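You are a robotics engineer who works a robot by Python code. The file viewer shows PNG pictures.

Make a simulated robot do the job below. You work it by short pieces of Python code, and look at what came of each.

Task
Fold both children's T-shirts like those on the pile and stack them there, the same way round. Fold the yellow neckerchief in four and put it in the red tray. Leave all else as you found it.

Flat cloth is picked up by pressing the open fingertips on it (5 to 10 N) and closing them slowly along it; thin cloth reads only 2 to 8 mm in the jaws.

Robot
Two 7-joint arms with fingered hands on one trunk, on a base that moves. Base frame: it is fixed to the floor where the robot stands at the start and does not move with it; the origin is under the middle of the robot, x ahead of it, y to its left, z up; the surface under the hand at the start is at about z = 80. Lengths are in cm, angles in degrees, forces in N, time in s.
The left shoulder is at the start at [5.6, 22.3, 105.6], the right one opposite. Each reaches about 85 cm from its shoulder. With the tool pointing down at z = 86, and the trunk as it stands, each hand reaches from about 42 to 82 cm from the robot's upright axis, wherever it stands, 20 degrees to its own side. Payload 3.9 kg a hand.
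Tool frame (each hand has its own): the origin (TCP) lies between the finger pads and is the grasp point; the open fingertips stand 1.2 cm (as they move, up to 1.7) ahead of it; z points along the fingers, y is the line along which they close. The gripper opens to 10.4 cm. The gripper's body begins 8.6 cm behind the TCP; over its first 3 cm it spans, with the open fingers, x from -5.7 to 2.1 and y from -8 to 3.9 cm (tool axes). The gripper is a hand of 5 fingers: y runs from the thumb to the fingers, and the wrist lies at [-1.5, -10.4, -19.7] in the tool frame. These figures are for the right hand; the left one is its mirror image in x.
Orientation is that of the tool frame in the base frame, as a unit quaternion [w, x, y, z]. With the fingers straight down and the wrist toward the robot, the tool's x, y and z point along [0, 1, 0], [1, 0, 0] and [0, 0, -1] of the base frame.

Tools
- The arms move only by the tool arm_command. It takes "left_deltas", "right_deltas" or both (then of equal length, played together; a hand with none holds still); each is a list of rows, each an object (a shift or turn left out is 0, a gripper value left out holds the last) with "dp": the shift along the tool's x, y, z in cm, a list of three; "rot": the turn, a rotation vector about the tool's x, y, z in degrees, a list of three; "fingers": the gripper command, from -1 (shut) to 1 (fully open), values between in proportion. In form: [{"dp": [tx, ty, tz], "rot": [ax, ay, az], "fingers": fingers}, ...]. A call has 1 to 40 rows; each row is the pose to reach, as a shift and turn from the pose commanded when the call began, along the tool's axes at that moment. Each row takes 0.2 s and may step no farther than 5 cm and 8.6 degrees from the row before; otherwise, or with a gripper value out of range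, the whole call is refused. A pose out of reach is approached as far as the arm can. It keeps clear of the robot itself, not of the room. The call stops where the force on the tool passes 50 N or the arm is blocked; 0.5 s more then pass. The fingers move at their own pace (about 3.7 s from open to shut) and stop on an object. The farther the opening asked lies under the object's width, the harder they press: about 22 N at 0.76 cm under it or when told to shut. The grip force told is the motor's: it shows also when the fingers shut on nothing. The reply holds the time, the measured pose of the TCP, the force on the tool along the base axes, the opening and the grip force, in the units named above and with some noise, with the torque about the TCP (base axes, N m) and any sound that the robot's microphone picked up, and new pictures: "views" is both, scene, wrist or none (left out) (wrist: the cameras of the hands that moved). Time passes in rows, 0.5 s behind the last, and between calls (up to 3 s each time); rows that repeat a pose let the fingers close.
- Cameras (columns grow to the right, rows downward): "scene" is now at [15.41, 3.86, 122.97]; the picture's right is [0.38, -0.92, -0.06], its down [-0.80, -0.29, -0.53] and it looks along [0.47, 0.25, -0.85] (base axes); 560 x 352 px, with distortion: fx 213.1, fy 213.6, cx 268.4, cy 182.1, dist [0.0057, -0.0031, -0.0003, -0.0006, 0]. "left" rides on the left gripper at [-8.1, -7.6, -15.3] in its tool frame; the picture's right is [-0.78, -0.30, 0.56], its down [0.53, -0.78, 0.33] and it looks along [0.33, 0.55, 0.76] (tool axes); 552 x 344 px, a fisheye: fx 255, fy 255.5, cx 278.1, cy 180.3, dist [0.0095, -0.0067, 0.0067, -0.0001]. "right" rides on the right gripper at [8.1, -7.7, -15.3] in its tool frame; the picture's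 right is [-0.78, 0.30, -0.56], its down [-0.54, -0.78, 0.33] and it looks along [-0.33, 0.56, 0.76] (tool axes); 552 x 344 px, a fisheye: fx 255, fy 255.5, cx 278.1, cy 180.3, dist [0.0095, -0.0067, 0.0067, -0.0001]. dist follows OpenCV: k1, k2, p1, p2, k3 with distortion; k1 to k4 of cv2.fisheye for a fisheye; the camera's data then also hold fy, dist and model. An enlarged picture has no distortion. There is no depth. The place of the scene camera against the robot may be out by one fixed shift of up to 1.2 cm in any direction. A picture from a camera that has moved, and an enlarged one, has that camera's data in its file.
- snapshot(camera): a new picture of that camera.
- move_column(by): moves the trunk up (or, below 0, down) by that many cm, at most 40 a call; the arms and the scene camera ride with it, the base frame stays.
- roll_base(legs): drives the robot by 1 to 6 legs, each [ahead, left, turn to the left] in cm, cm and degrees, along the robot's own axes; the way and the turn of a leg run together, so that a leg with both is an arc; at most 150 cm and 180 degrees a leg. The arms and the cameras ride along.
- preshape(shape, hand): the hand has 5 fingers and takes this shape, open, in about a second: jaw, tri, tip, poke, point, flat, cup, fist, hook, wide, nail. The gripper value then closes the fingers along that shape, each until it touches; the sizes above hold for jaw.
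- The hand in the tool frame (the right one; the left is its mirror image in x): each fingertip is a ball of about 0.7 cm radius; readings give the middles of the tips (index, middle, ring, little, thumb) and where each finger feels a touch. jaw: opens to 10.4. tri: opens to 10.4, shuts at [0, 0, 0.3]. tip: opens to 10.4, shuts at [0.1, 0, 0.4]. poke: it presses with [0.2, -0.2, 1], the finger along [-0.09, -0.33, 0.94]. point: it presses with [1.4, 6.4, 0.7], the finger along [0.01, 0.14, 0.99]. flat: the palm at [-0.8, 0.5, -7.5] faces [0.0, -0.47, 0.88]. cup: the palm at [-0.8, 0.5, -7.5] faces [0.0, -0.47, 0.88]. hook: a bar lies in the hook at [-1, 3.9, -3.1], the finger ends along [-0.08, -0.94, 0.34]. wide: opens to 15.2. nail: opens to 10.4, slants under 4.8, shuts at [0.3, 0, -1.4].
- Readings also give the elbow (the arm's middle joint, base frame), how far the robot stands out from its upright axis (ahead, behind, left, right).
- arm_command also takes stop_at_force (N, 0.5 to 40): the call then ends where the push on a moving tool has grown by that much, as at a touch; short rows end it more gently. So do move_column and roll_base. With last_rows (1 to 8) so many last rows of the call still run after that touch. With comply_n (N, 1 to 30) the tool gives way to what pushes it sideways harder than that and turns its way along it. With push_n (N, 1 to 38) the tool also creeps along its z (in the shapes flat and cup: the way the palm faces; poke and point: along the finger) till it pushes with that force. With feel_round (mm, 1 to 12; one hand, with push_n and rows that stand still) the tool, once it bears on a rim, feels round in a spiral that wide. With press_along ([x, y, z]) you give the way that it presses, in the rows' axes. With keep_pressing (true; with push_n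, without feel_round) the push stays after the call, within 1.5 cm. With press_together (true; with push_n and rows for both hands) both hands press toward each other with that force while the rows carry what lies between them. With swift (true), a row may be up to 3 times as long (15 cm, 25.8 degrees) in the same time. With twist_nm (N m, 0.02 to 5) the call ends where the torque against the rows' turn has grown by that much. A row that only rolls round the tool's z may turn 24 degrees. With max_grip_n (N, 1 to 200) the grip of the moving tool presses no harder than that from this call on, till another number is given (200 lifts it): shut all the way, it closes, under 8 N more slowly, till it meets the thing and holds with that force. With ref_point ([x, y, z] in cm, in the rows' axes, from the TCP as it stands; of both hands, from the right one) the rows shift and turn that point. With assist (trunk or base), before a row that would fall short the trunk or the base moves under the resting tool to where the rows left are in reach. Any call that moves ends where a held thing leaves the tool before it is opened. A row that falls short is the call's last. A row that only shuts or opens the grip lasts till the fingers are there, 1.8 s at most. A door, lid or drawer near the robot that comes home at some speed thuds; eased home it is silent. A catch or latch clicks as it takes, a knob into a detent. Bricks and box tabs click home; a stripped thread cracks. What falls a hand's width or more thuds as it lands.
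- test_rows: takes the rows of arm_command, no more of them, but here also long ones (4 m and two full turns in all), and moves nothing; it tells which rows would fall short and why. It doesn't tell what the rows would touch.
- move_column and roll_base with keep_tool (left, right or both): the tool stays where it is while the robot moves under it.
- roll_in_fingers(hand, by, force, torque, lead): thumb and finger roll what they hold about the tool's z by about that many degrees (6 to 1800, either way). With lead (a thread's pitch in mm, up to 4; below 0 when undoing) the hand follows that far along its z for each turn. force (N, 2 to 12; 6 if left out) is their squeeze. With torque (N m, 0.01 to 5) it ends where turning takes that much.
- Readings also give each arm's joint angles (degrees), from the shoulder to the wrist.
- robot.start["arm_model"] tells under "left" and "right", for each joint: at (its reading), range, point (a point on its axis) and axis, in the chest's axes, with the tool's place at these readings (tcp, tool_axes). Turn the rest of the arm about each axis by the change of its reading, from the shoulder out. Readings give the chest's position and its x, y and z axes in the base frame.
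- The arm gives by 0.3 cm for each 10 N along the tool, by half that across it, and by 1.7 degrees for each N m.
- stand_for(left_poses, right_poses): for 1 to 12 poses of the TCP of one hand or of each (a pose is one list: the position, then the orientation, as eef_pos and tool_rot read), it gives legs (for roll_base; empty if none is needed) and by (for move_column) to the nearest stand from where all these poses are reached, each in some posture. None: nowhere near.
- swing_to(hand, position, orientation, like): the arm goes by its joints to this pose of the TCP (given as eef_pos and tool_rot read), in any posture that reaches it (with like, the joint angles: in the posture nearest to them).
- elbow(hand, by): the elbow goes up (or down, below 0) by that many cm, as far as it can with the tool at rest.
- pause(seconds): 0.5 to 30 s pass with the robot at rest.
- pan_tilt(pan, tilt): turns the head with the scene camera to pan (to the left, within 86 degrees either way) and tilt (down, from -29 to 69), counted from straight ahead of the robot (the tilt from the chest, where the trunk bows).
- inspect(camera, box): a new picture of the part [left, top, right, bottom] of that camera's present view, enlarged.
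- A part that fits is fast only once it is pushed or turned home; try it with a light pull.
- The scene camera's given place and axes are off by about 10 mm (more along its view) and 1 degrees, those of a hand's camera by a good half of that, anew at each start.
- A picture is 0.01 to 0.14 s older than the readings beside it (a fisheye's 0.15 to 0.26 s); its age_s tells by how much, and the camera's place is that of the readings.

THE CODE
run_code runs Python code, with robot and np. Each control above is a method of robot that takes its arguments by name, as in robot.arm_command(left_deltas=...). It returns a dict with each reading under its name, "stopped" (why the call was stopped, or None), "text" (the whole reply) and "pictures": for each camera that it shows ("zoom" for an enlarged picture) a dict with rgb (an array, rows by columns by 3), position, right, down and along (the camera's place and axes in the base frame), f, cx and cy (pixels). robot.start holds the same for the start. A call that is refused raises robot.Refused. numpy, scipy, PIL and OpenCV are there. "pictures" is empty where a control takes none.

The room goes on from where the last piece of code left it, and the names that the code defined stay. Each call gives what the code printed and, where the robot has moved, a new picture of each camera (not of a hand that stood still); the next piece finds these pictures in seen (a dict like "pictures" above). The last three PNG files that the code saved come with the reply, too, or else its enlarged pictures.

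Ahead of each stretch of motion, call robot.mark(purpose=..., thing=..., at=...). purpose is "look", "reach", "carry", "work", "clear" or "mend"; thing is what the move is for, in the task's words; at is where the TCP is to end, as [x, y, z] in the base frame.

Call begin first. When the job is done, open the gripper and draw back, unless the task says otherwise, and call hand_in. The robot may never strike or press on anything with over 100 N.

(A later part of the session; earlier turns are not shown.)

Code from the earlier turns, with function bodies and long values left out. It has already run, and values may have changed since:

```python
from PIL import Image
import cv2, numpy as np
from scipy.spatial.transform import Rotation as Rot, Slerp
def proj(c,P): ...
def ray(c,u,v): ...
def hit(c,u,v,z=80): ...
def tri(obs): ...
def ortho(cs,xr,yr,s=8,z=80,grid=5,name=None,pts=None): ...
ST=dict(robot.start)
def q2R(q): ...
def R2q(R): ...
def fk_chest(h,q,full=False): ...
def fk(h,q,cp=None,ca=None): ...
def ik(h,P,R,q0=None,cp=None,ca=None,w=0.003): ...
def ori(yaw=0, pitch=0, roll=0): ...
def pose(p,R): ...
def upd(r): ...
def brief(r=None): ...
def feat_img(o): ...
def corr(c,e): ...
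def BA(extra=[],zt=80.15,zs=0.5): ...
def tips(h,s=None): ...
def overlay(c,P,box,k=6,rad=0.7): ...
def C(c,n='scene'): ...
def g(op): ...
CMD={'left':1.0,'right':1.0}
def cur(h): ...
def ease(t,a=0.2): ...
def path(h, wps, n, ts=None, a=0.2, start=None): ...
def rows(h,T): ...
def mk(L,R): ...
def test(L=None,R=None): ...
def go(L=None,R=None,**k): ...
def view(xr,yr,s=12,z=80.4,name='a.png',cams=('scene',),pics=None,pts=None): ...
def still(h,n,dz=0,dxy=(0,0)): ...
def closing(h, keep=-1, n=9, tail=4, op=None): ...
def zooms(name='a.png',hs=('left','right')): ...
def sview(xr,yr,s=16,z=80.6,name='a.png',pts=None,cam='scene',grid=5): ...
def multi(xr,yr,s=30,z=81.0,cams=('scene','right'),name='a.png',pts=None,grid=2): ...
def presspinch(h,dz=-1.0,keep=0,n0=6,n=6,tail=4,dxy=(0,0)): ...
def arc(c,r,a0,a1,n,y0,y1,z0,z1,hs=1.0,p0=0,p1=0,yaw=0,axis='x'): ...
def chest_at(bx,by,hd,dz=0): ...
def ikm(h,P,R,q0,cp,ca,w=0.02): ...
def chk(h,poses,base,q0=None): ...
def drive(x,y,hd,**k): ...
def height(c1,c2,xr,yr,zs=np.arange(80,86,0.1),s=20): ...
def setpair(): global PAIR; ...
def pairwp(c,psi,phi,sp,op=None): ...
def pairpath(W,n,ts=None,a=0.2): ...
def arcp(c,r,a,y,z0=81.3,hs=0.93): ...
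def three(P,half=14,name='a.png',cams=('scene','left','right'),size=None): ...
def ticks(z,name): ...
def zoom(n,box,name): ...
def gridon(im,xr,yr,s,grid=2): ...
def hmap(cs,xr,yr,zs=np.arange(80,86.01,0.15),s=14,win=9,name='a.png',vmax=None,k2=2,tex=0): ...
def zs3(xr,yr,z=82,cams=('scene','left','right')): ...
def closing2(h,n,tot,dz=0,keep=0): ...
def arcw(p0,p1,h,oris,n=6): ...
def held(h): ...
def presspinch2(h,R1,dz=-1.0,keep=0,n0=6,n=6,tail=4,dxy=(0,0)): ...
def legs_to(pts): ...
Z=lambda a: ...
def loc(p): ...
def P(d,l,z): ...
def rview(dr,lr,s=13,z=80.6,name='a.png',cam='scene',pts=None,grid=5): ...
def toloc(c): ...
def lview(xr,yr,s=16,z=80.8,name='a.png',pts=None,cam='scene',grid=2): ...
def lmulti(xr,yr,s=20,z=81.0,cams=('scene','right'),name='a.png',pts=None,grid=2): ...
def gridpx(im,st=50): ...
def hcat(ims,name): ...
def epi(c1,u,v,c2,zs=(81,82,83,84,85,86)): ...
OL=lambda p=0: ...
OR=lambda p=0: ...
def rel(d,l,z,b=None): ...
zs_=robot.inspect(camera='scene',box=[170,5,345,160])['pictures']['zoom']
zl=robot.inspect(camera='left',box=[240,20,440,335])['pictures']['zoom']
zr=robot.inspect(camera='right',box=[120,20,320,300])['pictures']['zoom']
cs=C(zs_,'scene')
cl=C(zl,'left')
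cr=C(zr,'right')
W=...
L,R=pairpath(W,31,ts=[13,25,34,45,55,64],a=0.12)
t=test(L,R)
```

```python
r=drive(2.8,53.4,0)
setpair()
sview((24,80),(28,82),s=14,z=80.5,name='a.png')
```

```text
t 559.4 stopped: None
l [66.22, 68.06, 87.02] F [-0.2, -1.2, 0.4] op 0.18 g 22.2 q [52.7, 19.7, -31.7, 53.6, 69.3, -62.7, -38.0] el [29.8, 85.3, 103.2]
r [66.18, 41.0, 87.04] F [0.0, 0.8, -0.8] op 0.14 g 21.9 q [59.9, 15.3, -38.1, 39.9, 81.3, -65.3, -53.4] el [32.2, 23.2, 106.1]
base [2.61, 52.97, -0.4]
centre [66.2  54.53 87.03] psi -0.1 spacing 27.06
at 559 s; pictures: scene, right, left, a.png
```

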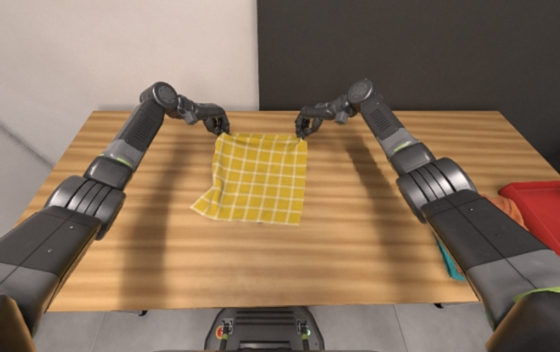

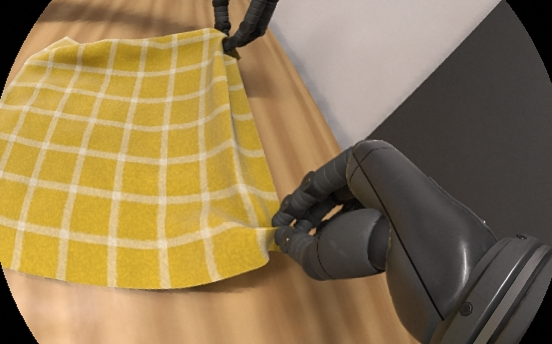

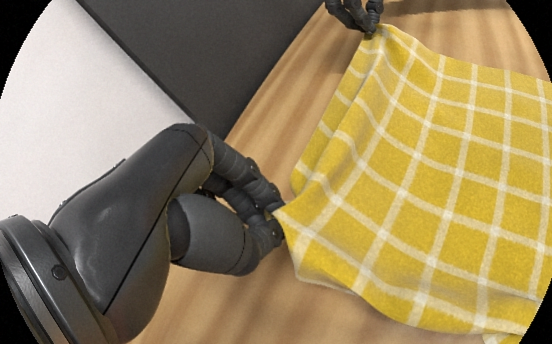

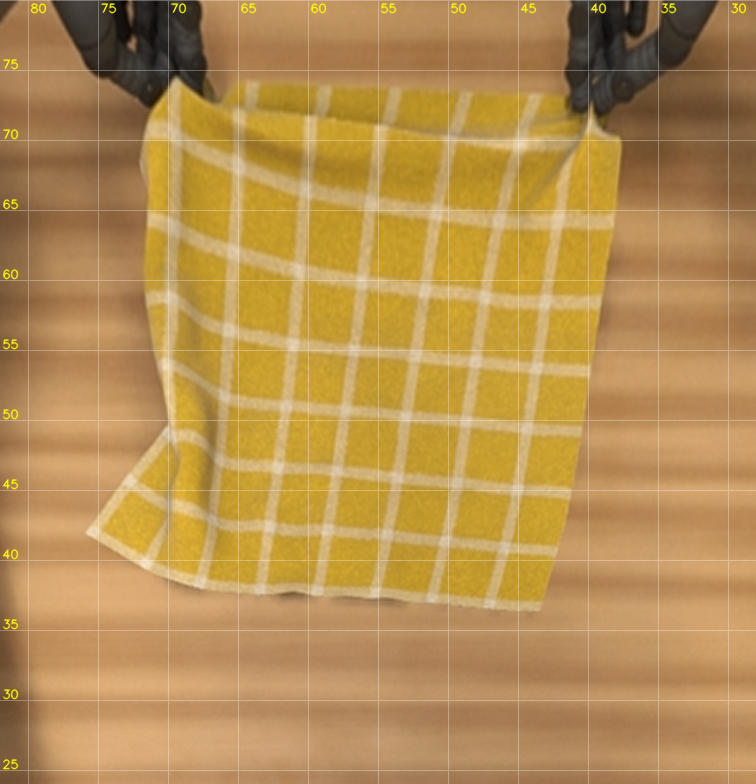

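```python
r=upd(robot.move_column(by=-3.5)); brief()
setpair()
L,R=pairpath([((67.4,54.5,81.7),0,1,27.0)],4)
t=test(L,R); print(t[:400])
if 'fall short' not in t:
    r=go(L,R)
zooms('z.png')
sview((24,80),(28,82),s=14,z=80.4,name='a.png')
```

```text
t 560.6 stopped: None
l [66.21, 68.05, 83.54] F [0.0, -1.1, 0.2] op 0.18 g 21.3 q [50.5, 16.2, -21.4, 56.4, 60.7, -67.7, -38.9] el [29.7, 83.7, 98.0]
r [66.15, 41.01, 83.52] F [-0.1, 0.5, -1.0] op 0.14 g 22.2 q [56.2, 10.4, -19.0, 43.7, 63.6, -72.6, -53.8] el [31.9, 25.4, 100.2]
centre [66.18 54.53 83.53] psi -0.1 spacing 27.04
left max step 0.68 0.3
right max step 0.69 0.3
every row is in reach
left fingertips at the last pose, as now bent (base frame): [[67.7, 66.8, 81.5], [68.4, 68.6, 81.5], [69.6, 69.8, 81.3], [70.9, 70.8, 82.4], [67.4, 68.0, 81.6]]
right fingertips at the last pose, as now bent (base frame): [[67.5, 42.1, 81.6], [68.8, 41.0, 81.4], [69.9, 39.8, 81.4], [71.3, 38.9, 82.4], [67.4, 40.9, 81.7]]
every row is in reach
left fingertips at the last pose, as now bent (base frame): [[67.7, 66.8, 81.5], [68.4, 68.6, 81.5], [69.6, 69.8, 81.3], [70.9, 70.8, 82.4], [67.4, 68.0, 81.6]]
right fingertips at the last pose, as now bent (base frame): [[67.5, 42.1, 81.6], [68.8, 41.0, 81.4], [69.9, 39.8, 81.4], [71.3, 38.9, 82.4], [67.4, 40.9, 81.7]]
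t 561.8 stopped: None
l [67.42, 68.03, 81.59] F [-0.2, -1.3, 0.1] op 0.18 g 22.5 q [51.9, 14.4, -21.2, 49.4, 61.5, -64.4, -44.1] el [30.4, 82.8, 98.4]
r [67.48, 41.03, 81.74] F [0.0, 0.6, -0.5] op 0.14 g 21.9 q [59.5, 8.3, -18.5, 33.3, 64.5, -69.0, -60.7] el [33.0, 26.5, 101.7]
at 562 s; pictures: scene, right, left, z.png, a.png
```

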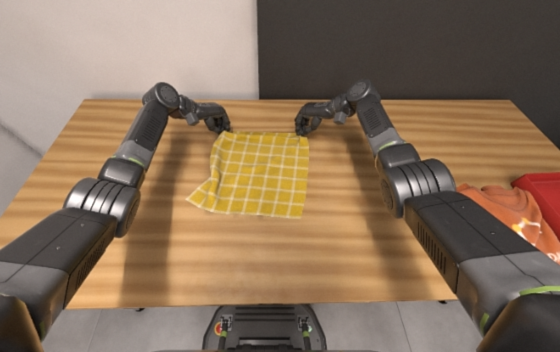

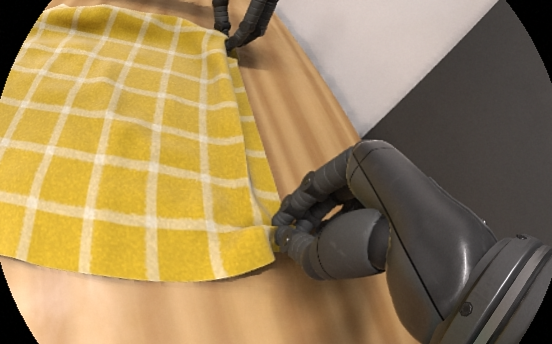

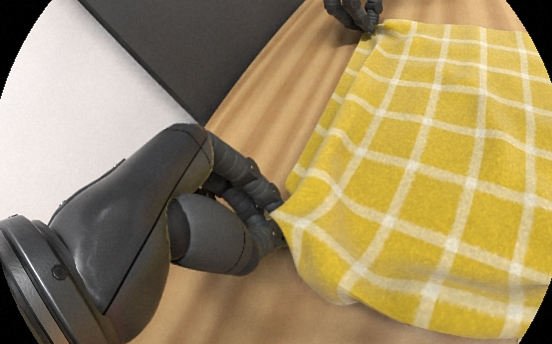

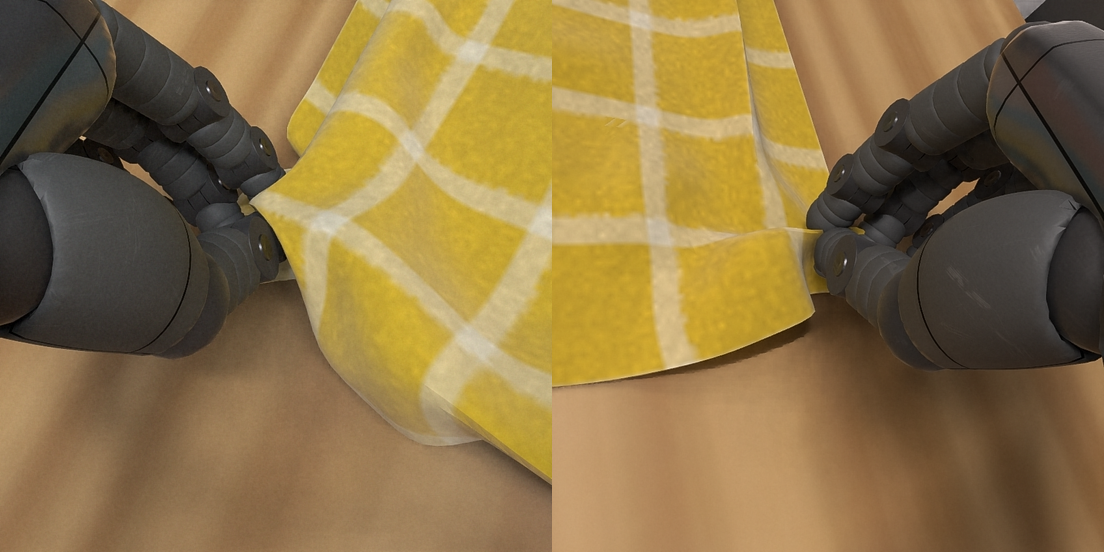

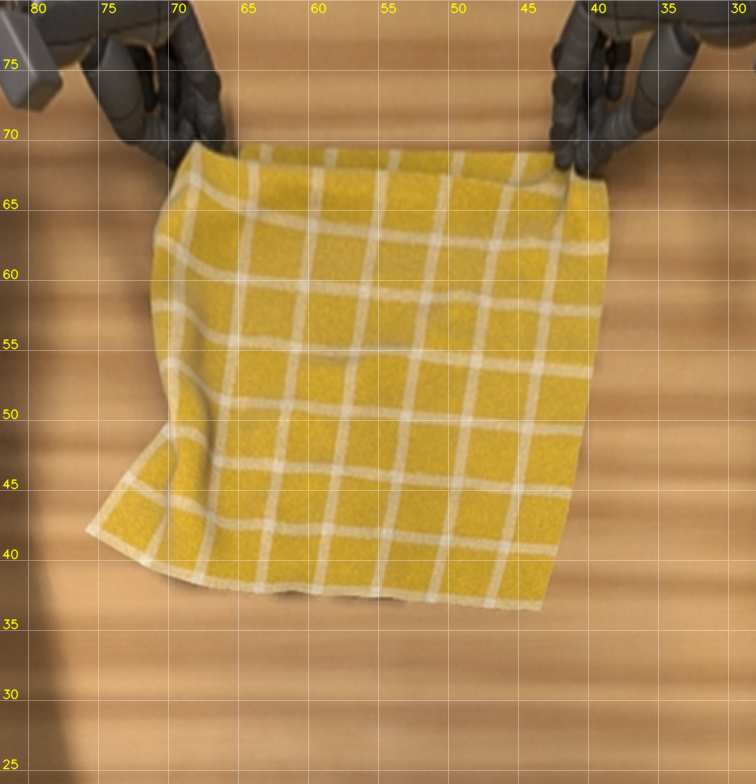

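```python
pl,Rl=cur('left'); pr,Rr=cur('right')
L=path('left',[(pl+[3.6,0.3,0.1],Rot.from_euler('y',-2,degrees=True)*Rl,None)],5); R=path('right',[(pr+[0.2,0.5,-0.1],Rr,None)],5)
t=test(L,R); print(t[:300])
if 'fall short' not in t:
    r=go(L,R)
    pl,Rl=cur('left'); pr,Rr=cur('right')
    L=still('left',3,dz=-0.5); R=still('right',3,dz=-0.5)
    for i in range(1,9):
        t_=min(1,i/7); L.append((pl+np.array([0.7*t_,1.7*t_,-0.5]),Rl,g(0.2+2.7*t_))); R.append((pr+np.array([0.6*t_,-1.6*t_,-0.5]),Rr,g(0.2+2.7*t_)))
    t=test(L,R); print(t[:300])
    r=go(L,R,push_n=3)
zooms('z.png')
sview((24,80),(28,82),s=14,z=80.4,name='a.png')
```

```text
left max step 0.9 0.5
right max step 0.14 0.0
every row is in reach
left fingertips at the last pose, as now bent (base frame): [[71.3, 67.1, 81.6], [72.0, 68.9, 81.6], [73.2, 70.1, 81.5], [74.4, 71.1, 82.6], [71.0, 68.4, 81.8]]
right fingertips at the last pose, as now bent (base frame): [[67.7, 42.6, 81.5], [69.0, 41.5, 81.3], [70.1, 40.3, 81.3], [71.5, 39.4, 82.3], [67.6, 41.4, 81.6]]
every row is in reach
left fingertips at the last pose, as now bent (base frame): [[71.3, 67.1, 81.6], [72.0, 68.9, 81.6], [73.2, 70.1, 81.5], [74.4, 71.1, 82.6], [71.0, 68.4, 81.8]]
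right fingertips at the last pose, as now bent (base frame): [[67.7, 42.6, 81.5], [69.0, 41.5, 81.3], [70.1, 40.3, 81
t 563.8 stopped: None
l [71.04, 68.26, 81.76] F [-0.3, -0.5, 0.4] op 0.18 g 22.2 q [60.7, 10.3, -20.1, 31.2, 63.4, -59.9, -55.0] el [33.4, 80.5, 102.4]
r [67.65, 41.52, 81.62] F [0.1, -0.1, -0.8] op 0.14 g 22.2 q [60.0, 7.7, -18.6, 32.1, 64.4, -68.4, -61.0] el [33.2, 26.9, 101.9]
left max step 0.26 0.0
right max step 0.25 0.0
every row is in reach
left fingertips at the last pose, as now bent (base frame): [[72.0, 68.8, 81.1], [72.7, 70.6, 81.1], [73.9, 71.8, 81.0], [75.1, 72.8, 82.1], [71.7, 70.1, 81.3]]
right fingertips at the last pose, as now bent (base frame): [[68.3, 41.0, 81.0], [69.6, 39.9, 80.8], [70.7, 38.7, 80.8], [72.1, 37.8, 81.8], [68.2, 39.8, 81.1]]
every row is in reach
left fingertips at the last pose, as now bent (base frame): [[72.0, 68.8, 81.1], [72.7, 70.6, 81.1], [73.9, 71.8, 81.0], [75.1, 72.8, 82.1], [71.7, 70.1, 81.3]]
right fingertips at the last pose, as now bent (base frame): [[68.3, 41.0, 81.0], [69.6, 39.9, 80.8], [70.7, 38.7, 80
t 566.6 stopped: None
l [71.81, 70.01, 81.82] F [-0.9, -0.8, 7.4] op 3.2 g 0.0 q [66.3, 9.4, -18.3, 18.9, 65.4, -58.7, -63.1] el [34.9, 80.0, 105.2]
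r [68.24, 39.98, 81.66] F [-1.1, 1.3, 7.1] op 3.27 g 0.0 q [64.0, 7.4, -17.6, 23.4, 65.4, -67.8, -66.3] el [34.2, 27.0, 103.9]
at 567 s; pictures: scene, right, left, z.png, a.png
```

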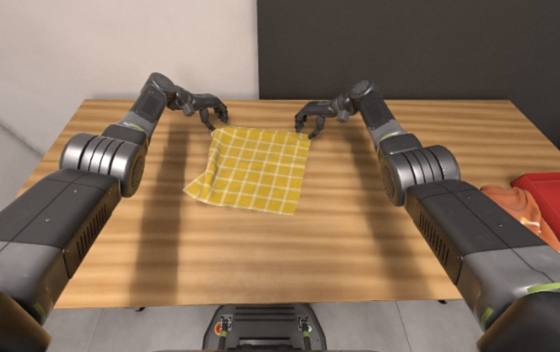

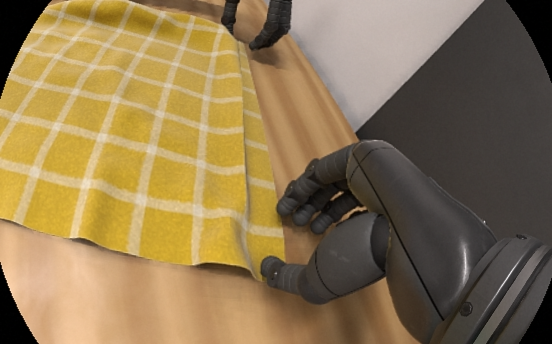

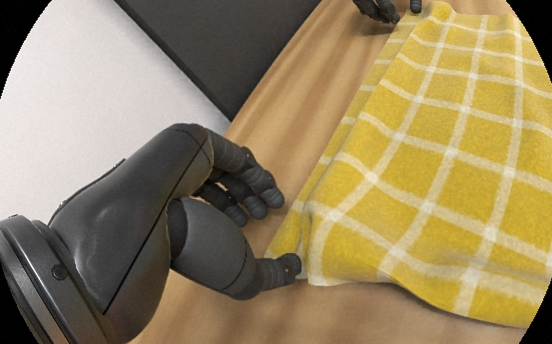

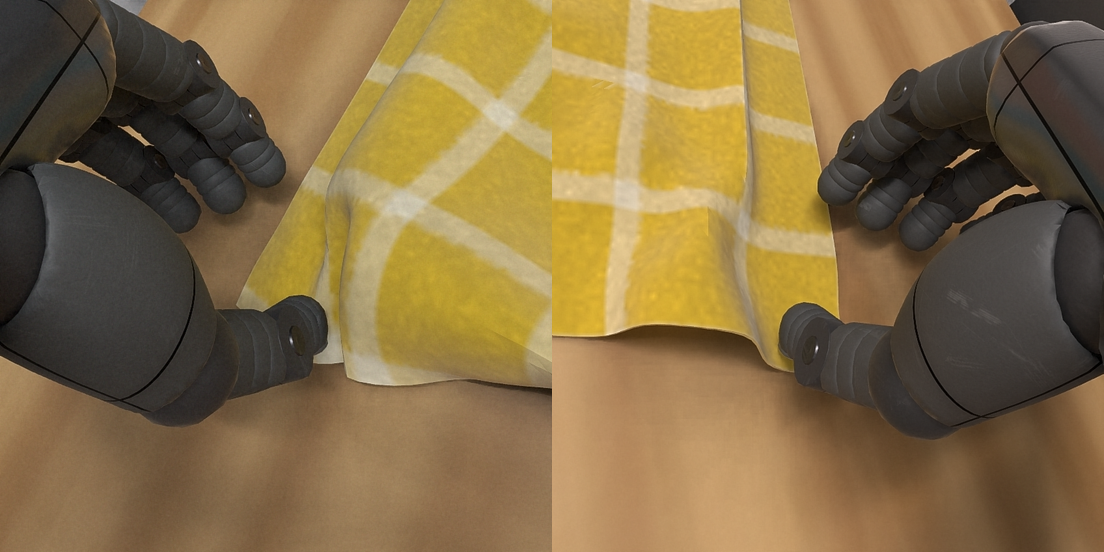

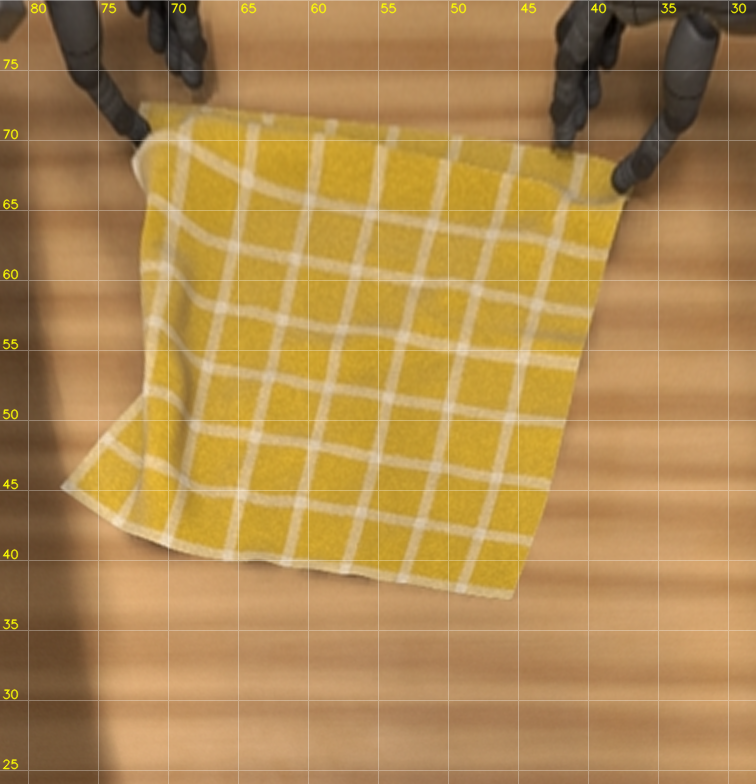

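```python
W={}
for h,d_ in (('left',[4.6,0.3,0.25]),('right',[2.8,0.6,0.25])):
    p,R=cur(h); tl=np.array(ST[h+'_fingertips'][4]); t0=p+R.apply(tl); T=[]
    for i in range(1,11):
        s=min(1,i/9); s=s*s*(3-2*s); Ri=Rot.from_euler('y',-13*s,degrees=True)*R
        T.append((t0+np.array(d_)*[s,s,min(1,i/2)]-Ri.apply(tl),Ri,CMD[h]))
    W[h]=T
t=test(W['left'],W['right']); print(t[:400])
if 'fall short' not in t:
    r=go(W['left'],W['right'],push_n=3)
zooms('z.png')
sview((24,84),(28,82),s=14,z=80.4,name='a.png')
```

```text
left max step 0.73 2.2
right max step 0.45 2.2
left hand would fall short: row 5, 6, 7, 8, 9, 10 (row 5: the arm is stretched; short by 0.6 cm and 1.0 degrees; the last pose is in reach with the trunk moved by -10.0 cm; with assist the robot looks for a place from which the rows are in reach)
left fingertips at the last pose, as now bent (base frame): [[77.1, 68.3, 82.3], [78.3, 69.5, 82.4], [79.5, 70.7, 82.9], [80.4, 71.8, 84.2], [74.5, 72.1, 80.7]]
right fingertips at the last pose, as now bent (base frame): [[71.5, 42.7, 82.0], [72.9, 41.8, 82.1], [74.3, 40.8, 82.6], [75.4, 39.9, 83.9], [69.5, 38.5, 80.7]]
left hand would fall short: row 5, 6, 7, 8, 9, 10 (row 5: the arm is stretched; short by 0.6 cm and 1.0 degrees; the last pose is in reach with the trunk moved by -10.0 cm; with assist the robot looks for a place from which the rows are in reach)
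left fingertips at the last pose, as now bent (base frame): [[77.1, 68.3, 82.3], [78.3, 69.5, 82.4], [79.5, 70.7, 82.9], [80.4, 71.8, 84.2], [74.5, 72.1,
at 567 s; pictures: scene, z.png, a.png
```

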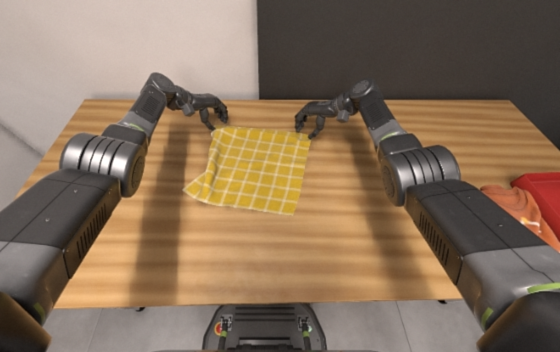

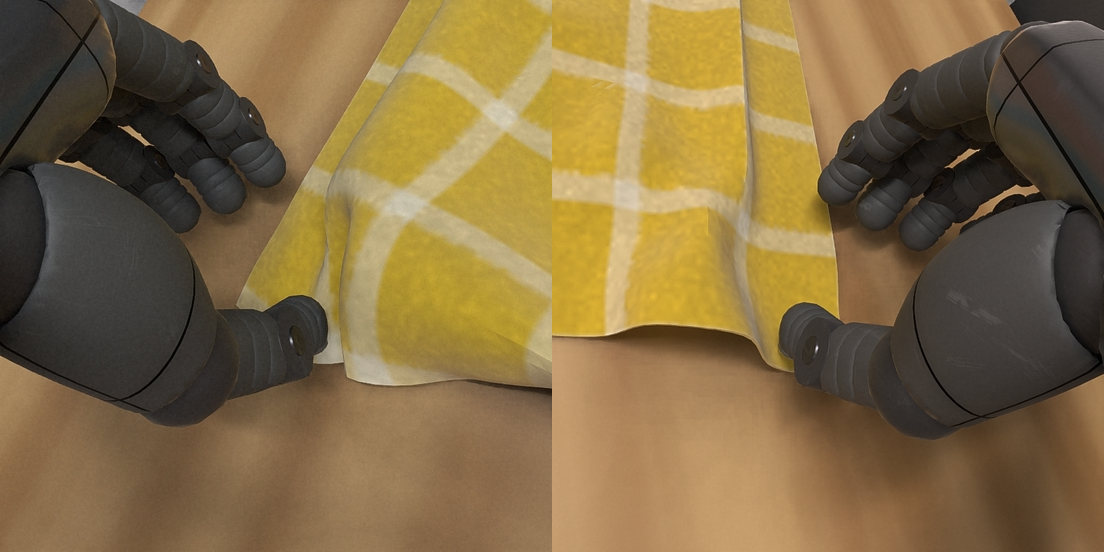

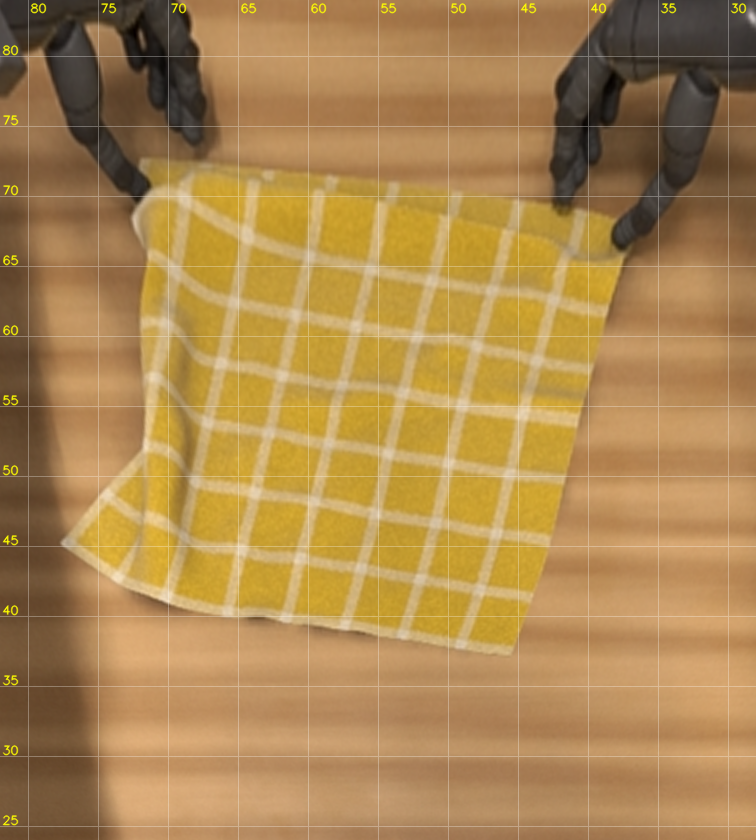

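```python
W={}
for h,d_,yw_ in (('left',[4.8,0.5,0.25],24),('right',[2.8,0.6,0.25],-15)):
    p,R=cur(h); tl=np.array(ST[h+'_fingertips'][4]); t0=p+R.apply(tl); T=[]
    for i in range(1,11):
        s=min(1,i/9); s2=s*s*(3-2*s); Ri=Rot.from_euler('y',-14*s,degrees=True)*Rot.from_euler('z',yw_*s,degrees=True)*R
        T.append((t0+np.array(d_)*[s2,s2,min(1,i/2)]-Ri.apply(tl),Ri,CMD[h]))
    W[h]=T
t=test(W['left'],W['right']); print(t[:400])
if 'fall short' not in t:
    r=go(W['left'],W['right'],push_n=3)
    zooms('z.png')
    sview((24,84),(28,82),s=14,z=80.4,name='a.png')
```

```text
left max step 0.85 3.1
right max step 0.5 2.3
every row is in reach
left fingertips at the last pose, as now bent (base frame): [[78.6, 70.0, 82.7], [79.2, 71.6, 82.6], [79.8, 73.2, 83.0], [80.1, 74.7, 84.2], [74.7, 72.3, 80.7]]
right fingertips at the last pose, as now bent (base frame): [[72.4, 42.0, 82.3], [73.6, 40.8, 82.4], [74.7, 39.4, 82.8], [75.5, 38.2, 84.0], [69.5, 38.5, 80.7]]
every row is in reach
left fingertips at the last pose, as now bent (base frame): [[78.6, 70.0, 82.7], [79.2, 71.6, 82.6], [79.8, 73.2, 83.0], [80.1, 74.7, 84.2], [74.7, 72.3, 80.7]]
right fingertips at the last pose, as now bent (base frame): [[72.4, 42.0, 82.3], [73.6, 40.8, 82.4], [74.7, 39.4, 82.8], [75.5, 38.2, 84.0], [69.5, 38.5, 80.7]]
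t 569.0 stopped: None
l [76.82, 71.48, 82.16] F [-0.6, -0.2, 1.9] op 2.97 g 0.1 q [52.7, 10.6, -17.6, 40.7, 51.4, -34.2, -36.7] el [31.0, 80.7, 98.6]
r [71.23, 40.08, 81.99] F [-0.5, -1.0, 2.9] op 2.94 g 0.1 q [48.9, 9.6, -15.6, 49.4, 59.0, -50.9, -53.1] el [29.5, 25.7, 96.8]
at 569 s; pictures: scene, right, left, z.png, a.png
```

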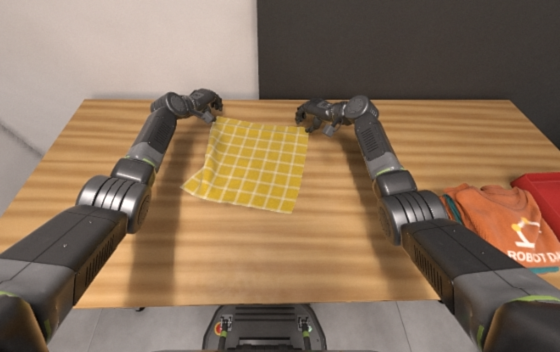

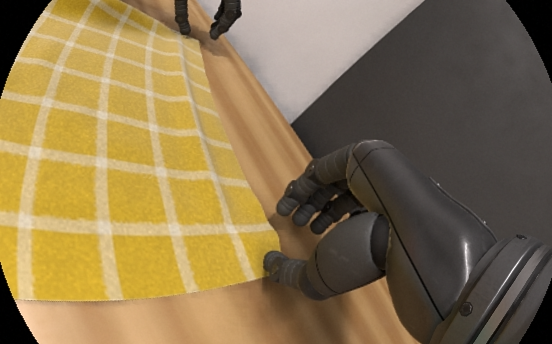

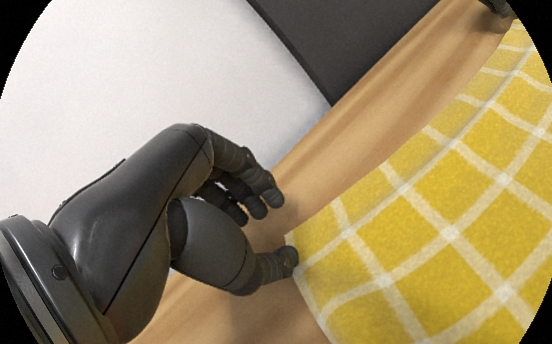

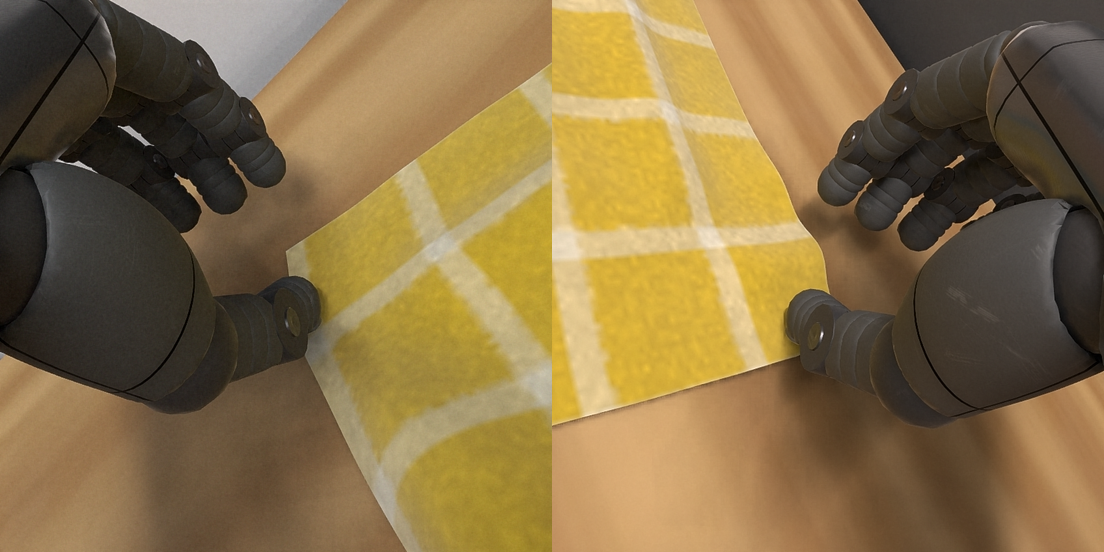

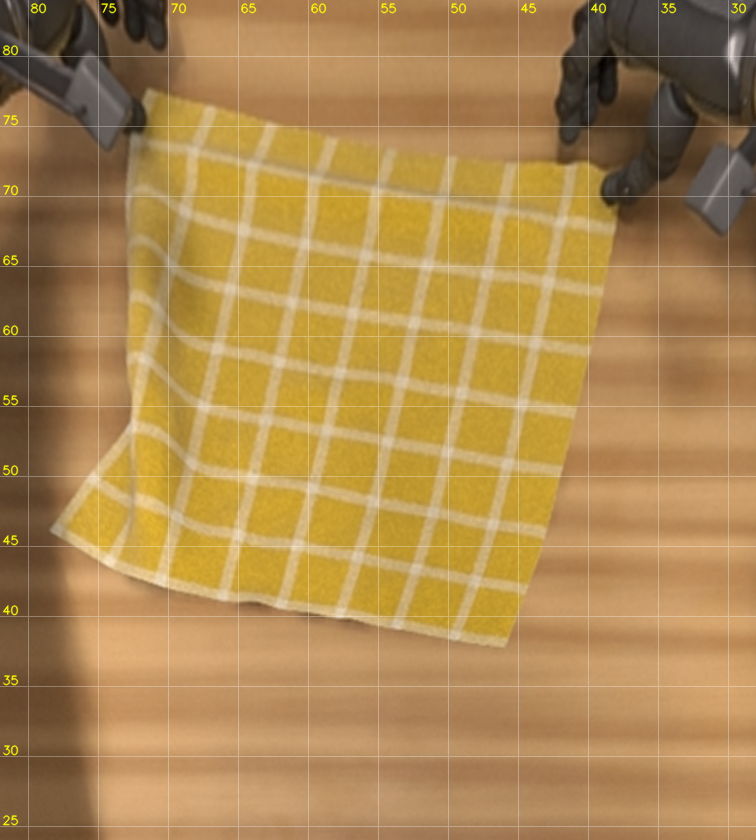

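```python
robot.mark(purpose='reach',thing='yellow neckerchief, rolled-under left edge',at=[60,72,82.5])
pl,Rl=cur('left'); pr,Rr=cur('right')
L=path('left',[(pl+[-0.5,0,3],Rl,None),((68,72.5,88),ori(-60,5,0),3.2),((60.5,72,88),ori(-85,0,0),3.5)],14)
R=path('right',[(pr+[-0.5,0,3],Rr,None),((63,41,87),ori(10,5,0),2.6),((55.2,43.0,86),ori(-11,0,0),2.5)],14)
print(test(L,R)[:80])
r=go(L,R)
zl=robot.inspect(camera='left',box=[200,100,500,344])['pictures']['zoom']
Image.fromarray(gridpx(zl['rgb'])).save('z.png')
cs3=multi((40,82),(60,84),s=20,z=80.3,name='a.png',grid=2,cams=('scene','left','right'))
```

```text
left max step 1.95 6.6
right max step 2.19 5.9
every row is in reach
left fingertips at the last pose, as now bent (base frame): [[60.2, 69.7, 87.5], [61.8, 70.0, 87.5], [63.5, 70.0, 87.9], [65.1, 69.9, 89.1], [60.4, 74.2, 87.6]]
right fingertips at the last pose, as now bent (base frame): [[57.5, 43.2, 85.3], [57.2, 41.5, 85.3], [56.9, 39.9, 85.7], [56.8, 38.4, 86.9], [53.2, 43.4, 85.3]]
every row is in reach
left fingertips at the last pose, as now bent (base frame)
t 573.2 stopped: None
l [60.55, 71.99, 87.86] F [-0.2, -0.3, 0.4] op 3.5 g 0.0 q [57.9, 20.9, -26.5, 56.3, 70.4, -93.2, -70.0] el [31.5, 86.1, 101.7]
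r [55.24, 43.11, 85.68] F [-0.1, -0.1, -0.7] op 2.76 g 0.0 q [37.8, 12.8, -38.5, 100.2, 4.1, -95.4, 47.9] el [24.7, 24.7, 92.4]
at 573 s; pictures: scene, right, left, z.png, a.png
```

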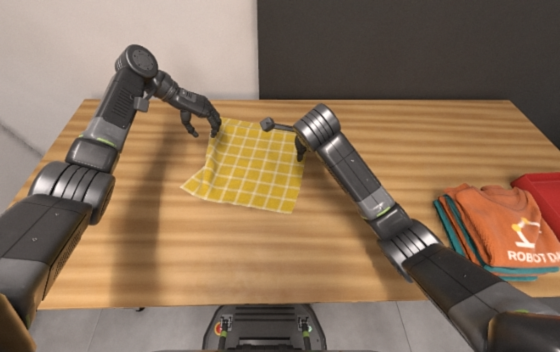

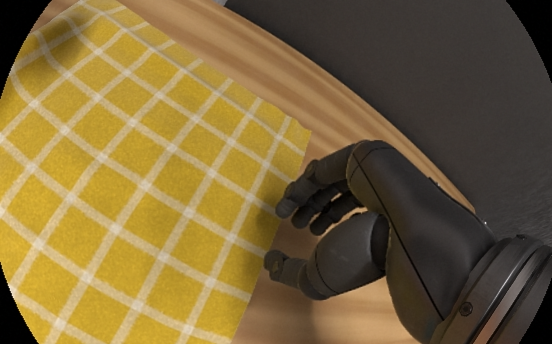

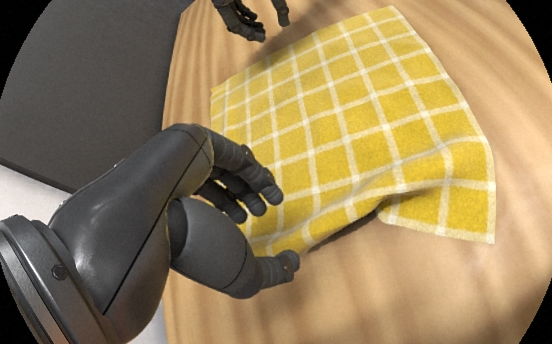

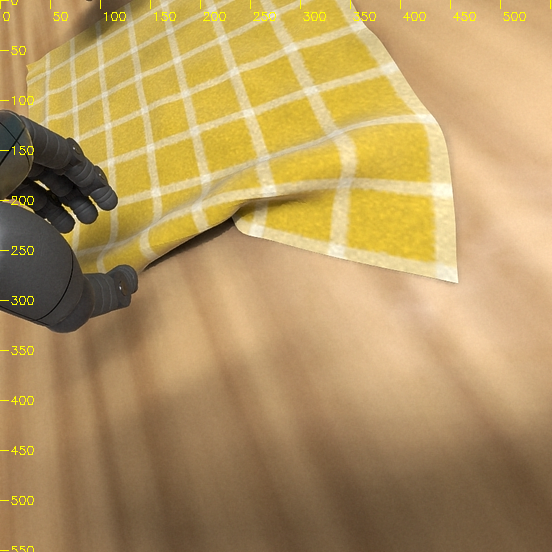

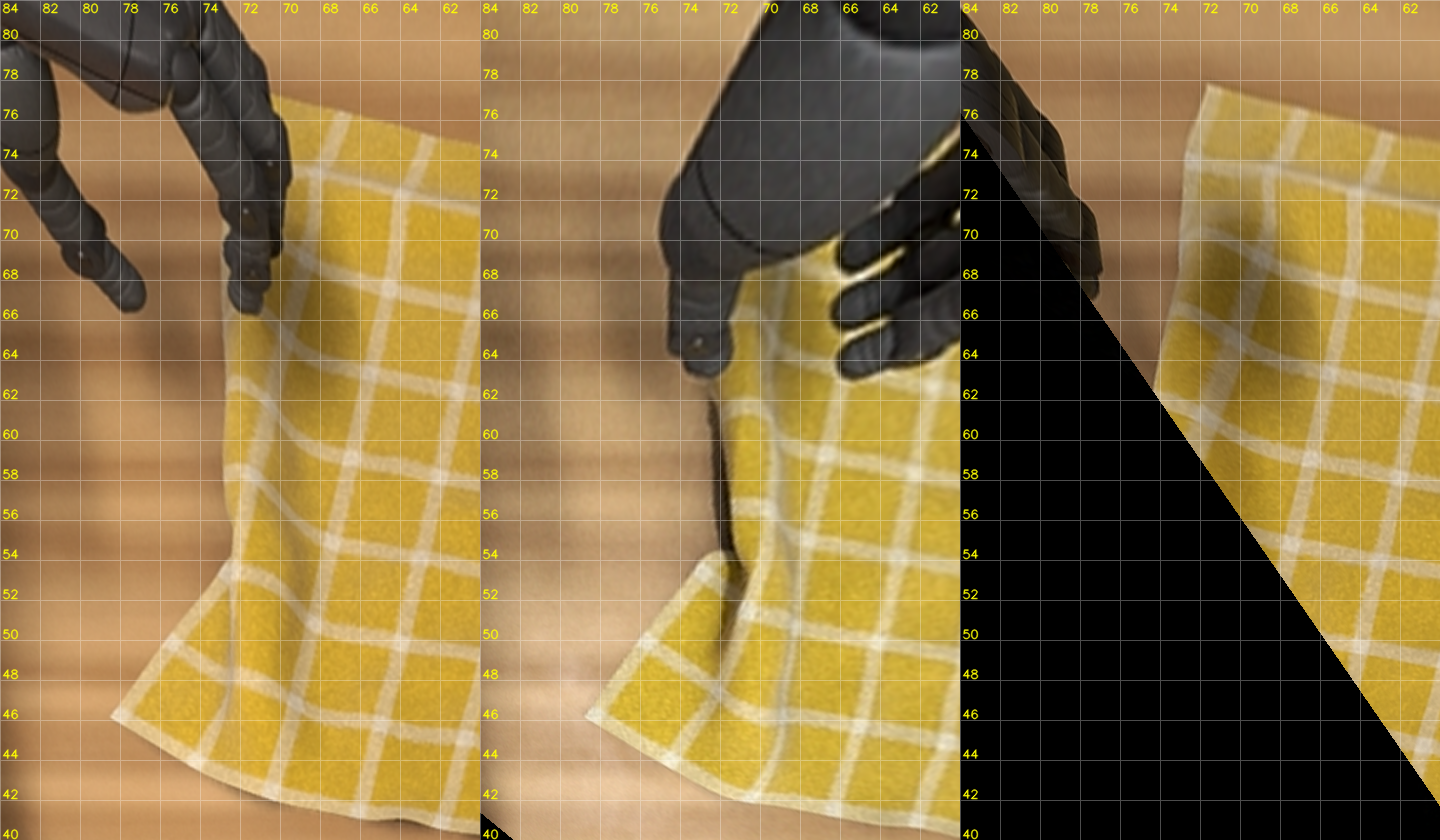

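```python
robot.mark(purpose='work',thing='yellow neckerchief: smooth the left edge',at=[49,75.5,82])
Rt=ori(-80,22,0); tl=np.array(ST['left_fingertips'][4])
def thumb_at(q,R=Rt,tl=tl): return np.array(q)-R.apply(tl)
L=path('left',[(thumb_at((52.5,74.2,85.0)),Rt,None),(thumb_at((50.6,74.2,81.3)),Rt,None)],8)
print(test(L,None)[:80])
r=go(L,None)
p,R_=cur('left'); L=still('left',3,dz=-0.4)
for i in range(1,9):
    s=min(1,i/7); s=s*s*(3-2*s); L.append((p+np.array([-1.5*s,3.5*s,-0.4]),R_,CMD['left']))
r=go(L,None,push_n=3)
cs3=multi((40,82),(60,84),s=20,z=80.3,name='a.png',grid=2,cams=('scene','left','right'))
```

```text
left max step 2.05 5.1
every row is in reach
left fingertips at the last pose, as now bent (base frame): [[50.8, 69.6, 83.1], [52.5, 69.9, 83.1], [54.2, 70.3, 83.5], [55.6, 70.8, 84.7], [50.6, 74.2, 81.4]]
every row is in reach
left fingertips at the last pose, as now bent (base frame)
t 575.3 stopped: None
l [51.01, 72.05, 82.59] F [0.0, -0.3, 0.2] op 3.5 g 0.0 q [28.2, 27.2, -9.3, 79.7, 85.9, -85.0, -72.2] el [19.5, 90.0, 92.2]
r [55.25, 43.09, 85.67] F [0.0, -0.1, -0.8] op 2.76 g 0.1 q [37.9, 12.8, -38.5, 100.1, 4.1, -95.2, 47.8] el [24.7, 24.7, 92.4]
t 578.0 stopped: None
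l [49.58, 75.14, 82.12] F [1.2, -3.1, 10.7] op 3.52 g 0.1 q [25.5, 30.3, -6.7, 79.9, 88.5, -86.5, -75.0] el [18.0, 91.6, 92.3]
r [55.17, 43.02, 85.69] F [0.0, -0.2, -0.8] op 2.76 g 0.1 q [37.9, 12.8, -38.5, 100.1, 4.1, -95.2, 47.8] el [24.7, 24.7, 92.4]
at 579 s; pictures: scene, left, a.png
```

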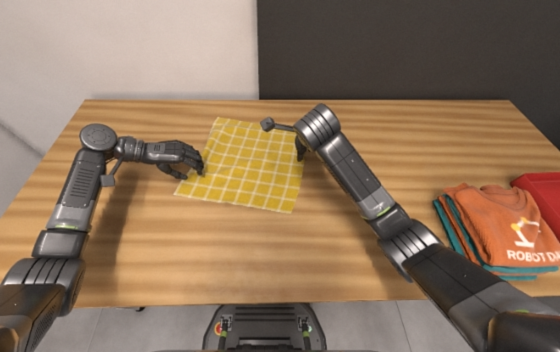

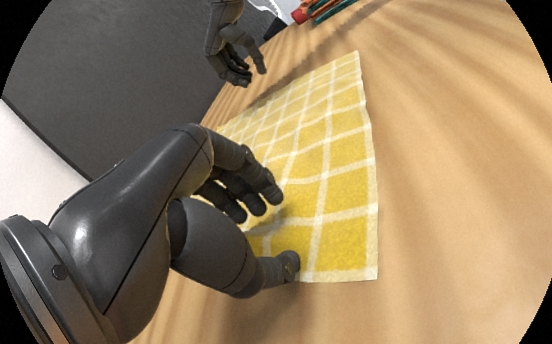

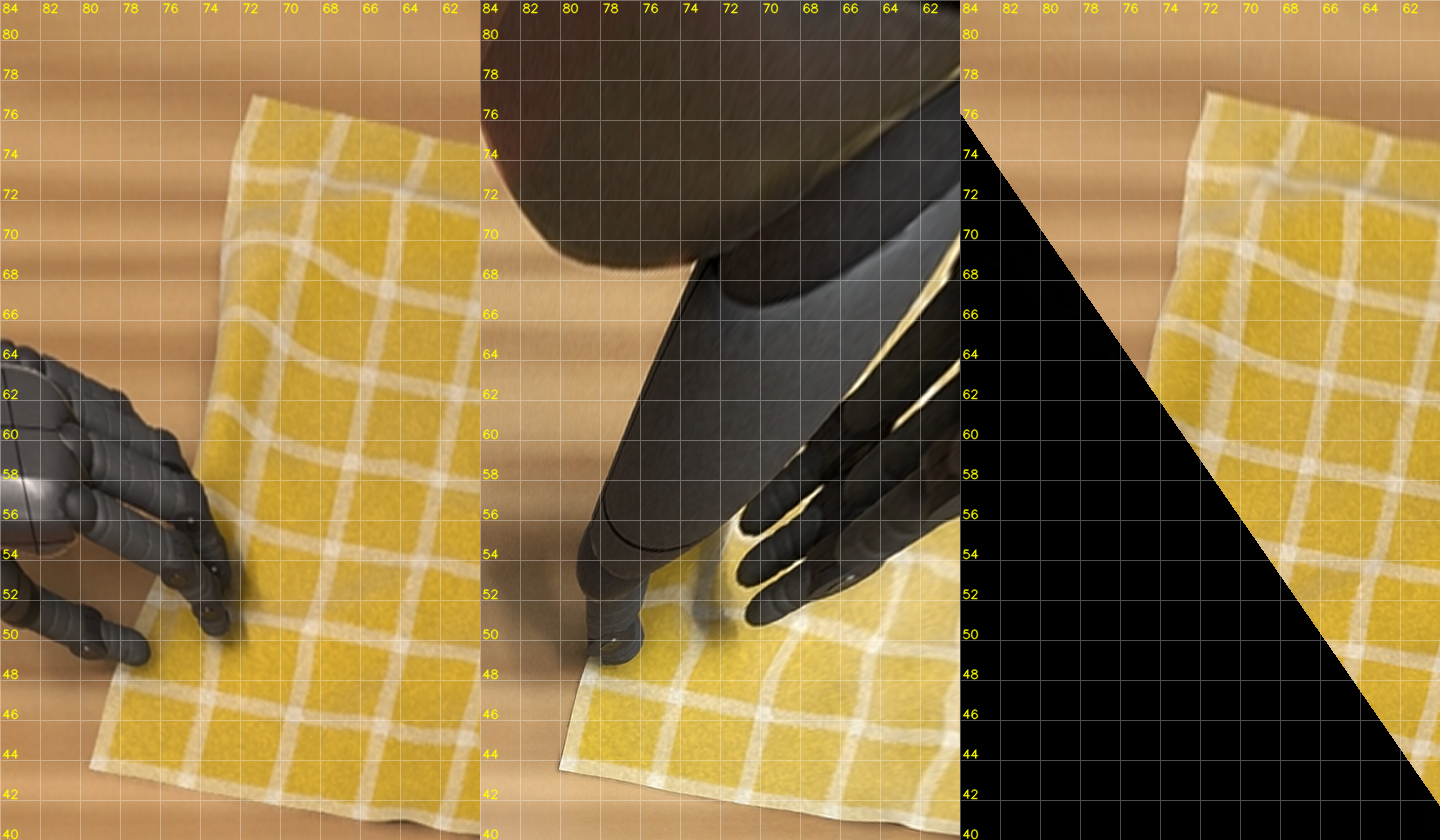

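```python
p,R_=cur('left')
L=path('left',[(p+[0.5,0.3,2.5],R_,None),(thumb_at((56.5,77.5,86.0)),Rt,None)],6)
r=go(L,None)
zl=robot.inspect(camera='left',box=[200,150,400,344])['pictures']['zoom']
Image.fromarray(gridpx(zl['rgb'])).save('z.png')
cs3=multi((40,82),(60,84),s=20,z=80.3,name='a.png',grid=2,cams=('scene','left','right'))
```

```text
t 582.1 stopped: None
l [56.86, 75.52, 86.78] F [-0.2, 0.0, 0.2] op 3.56 g 0.0 q [42.8, 27.4, -11.0, 63.2, 86.9, -90.5, -76.0] el [25.5, 90.0, 96.7]
r [55.24, 43.09, 85.68] F [0.0, -0.4, -0.9] op 2.76 g 0.2 q [37.8, 12.8, -38.5, 100.2, 4.1, -95.3, 47.8] el [24.7, 24.7, 92.4]
at 582 s; pictures: scene, left, z.png, a.png
```

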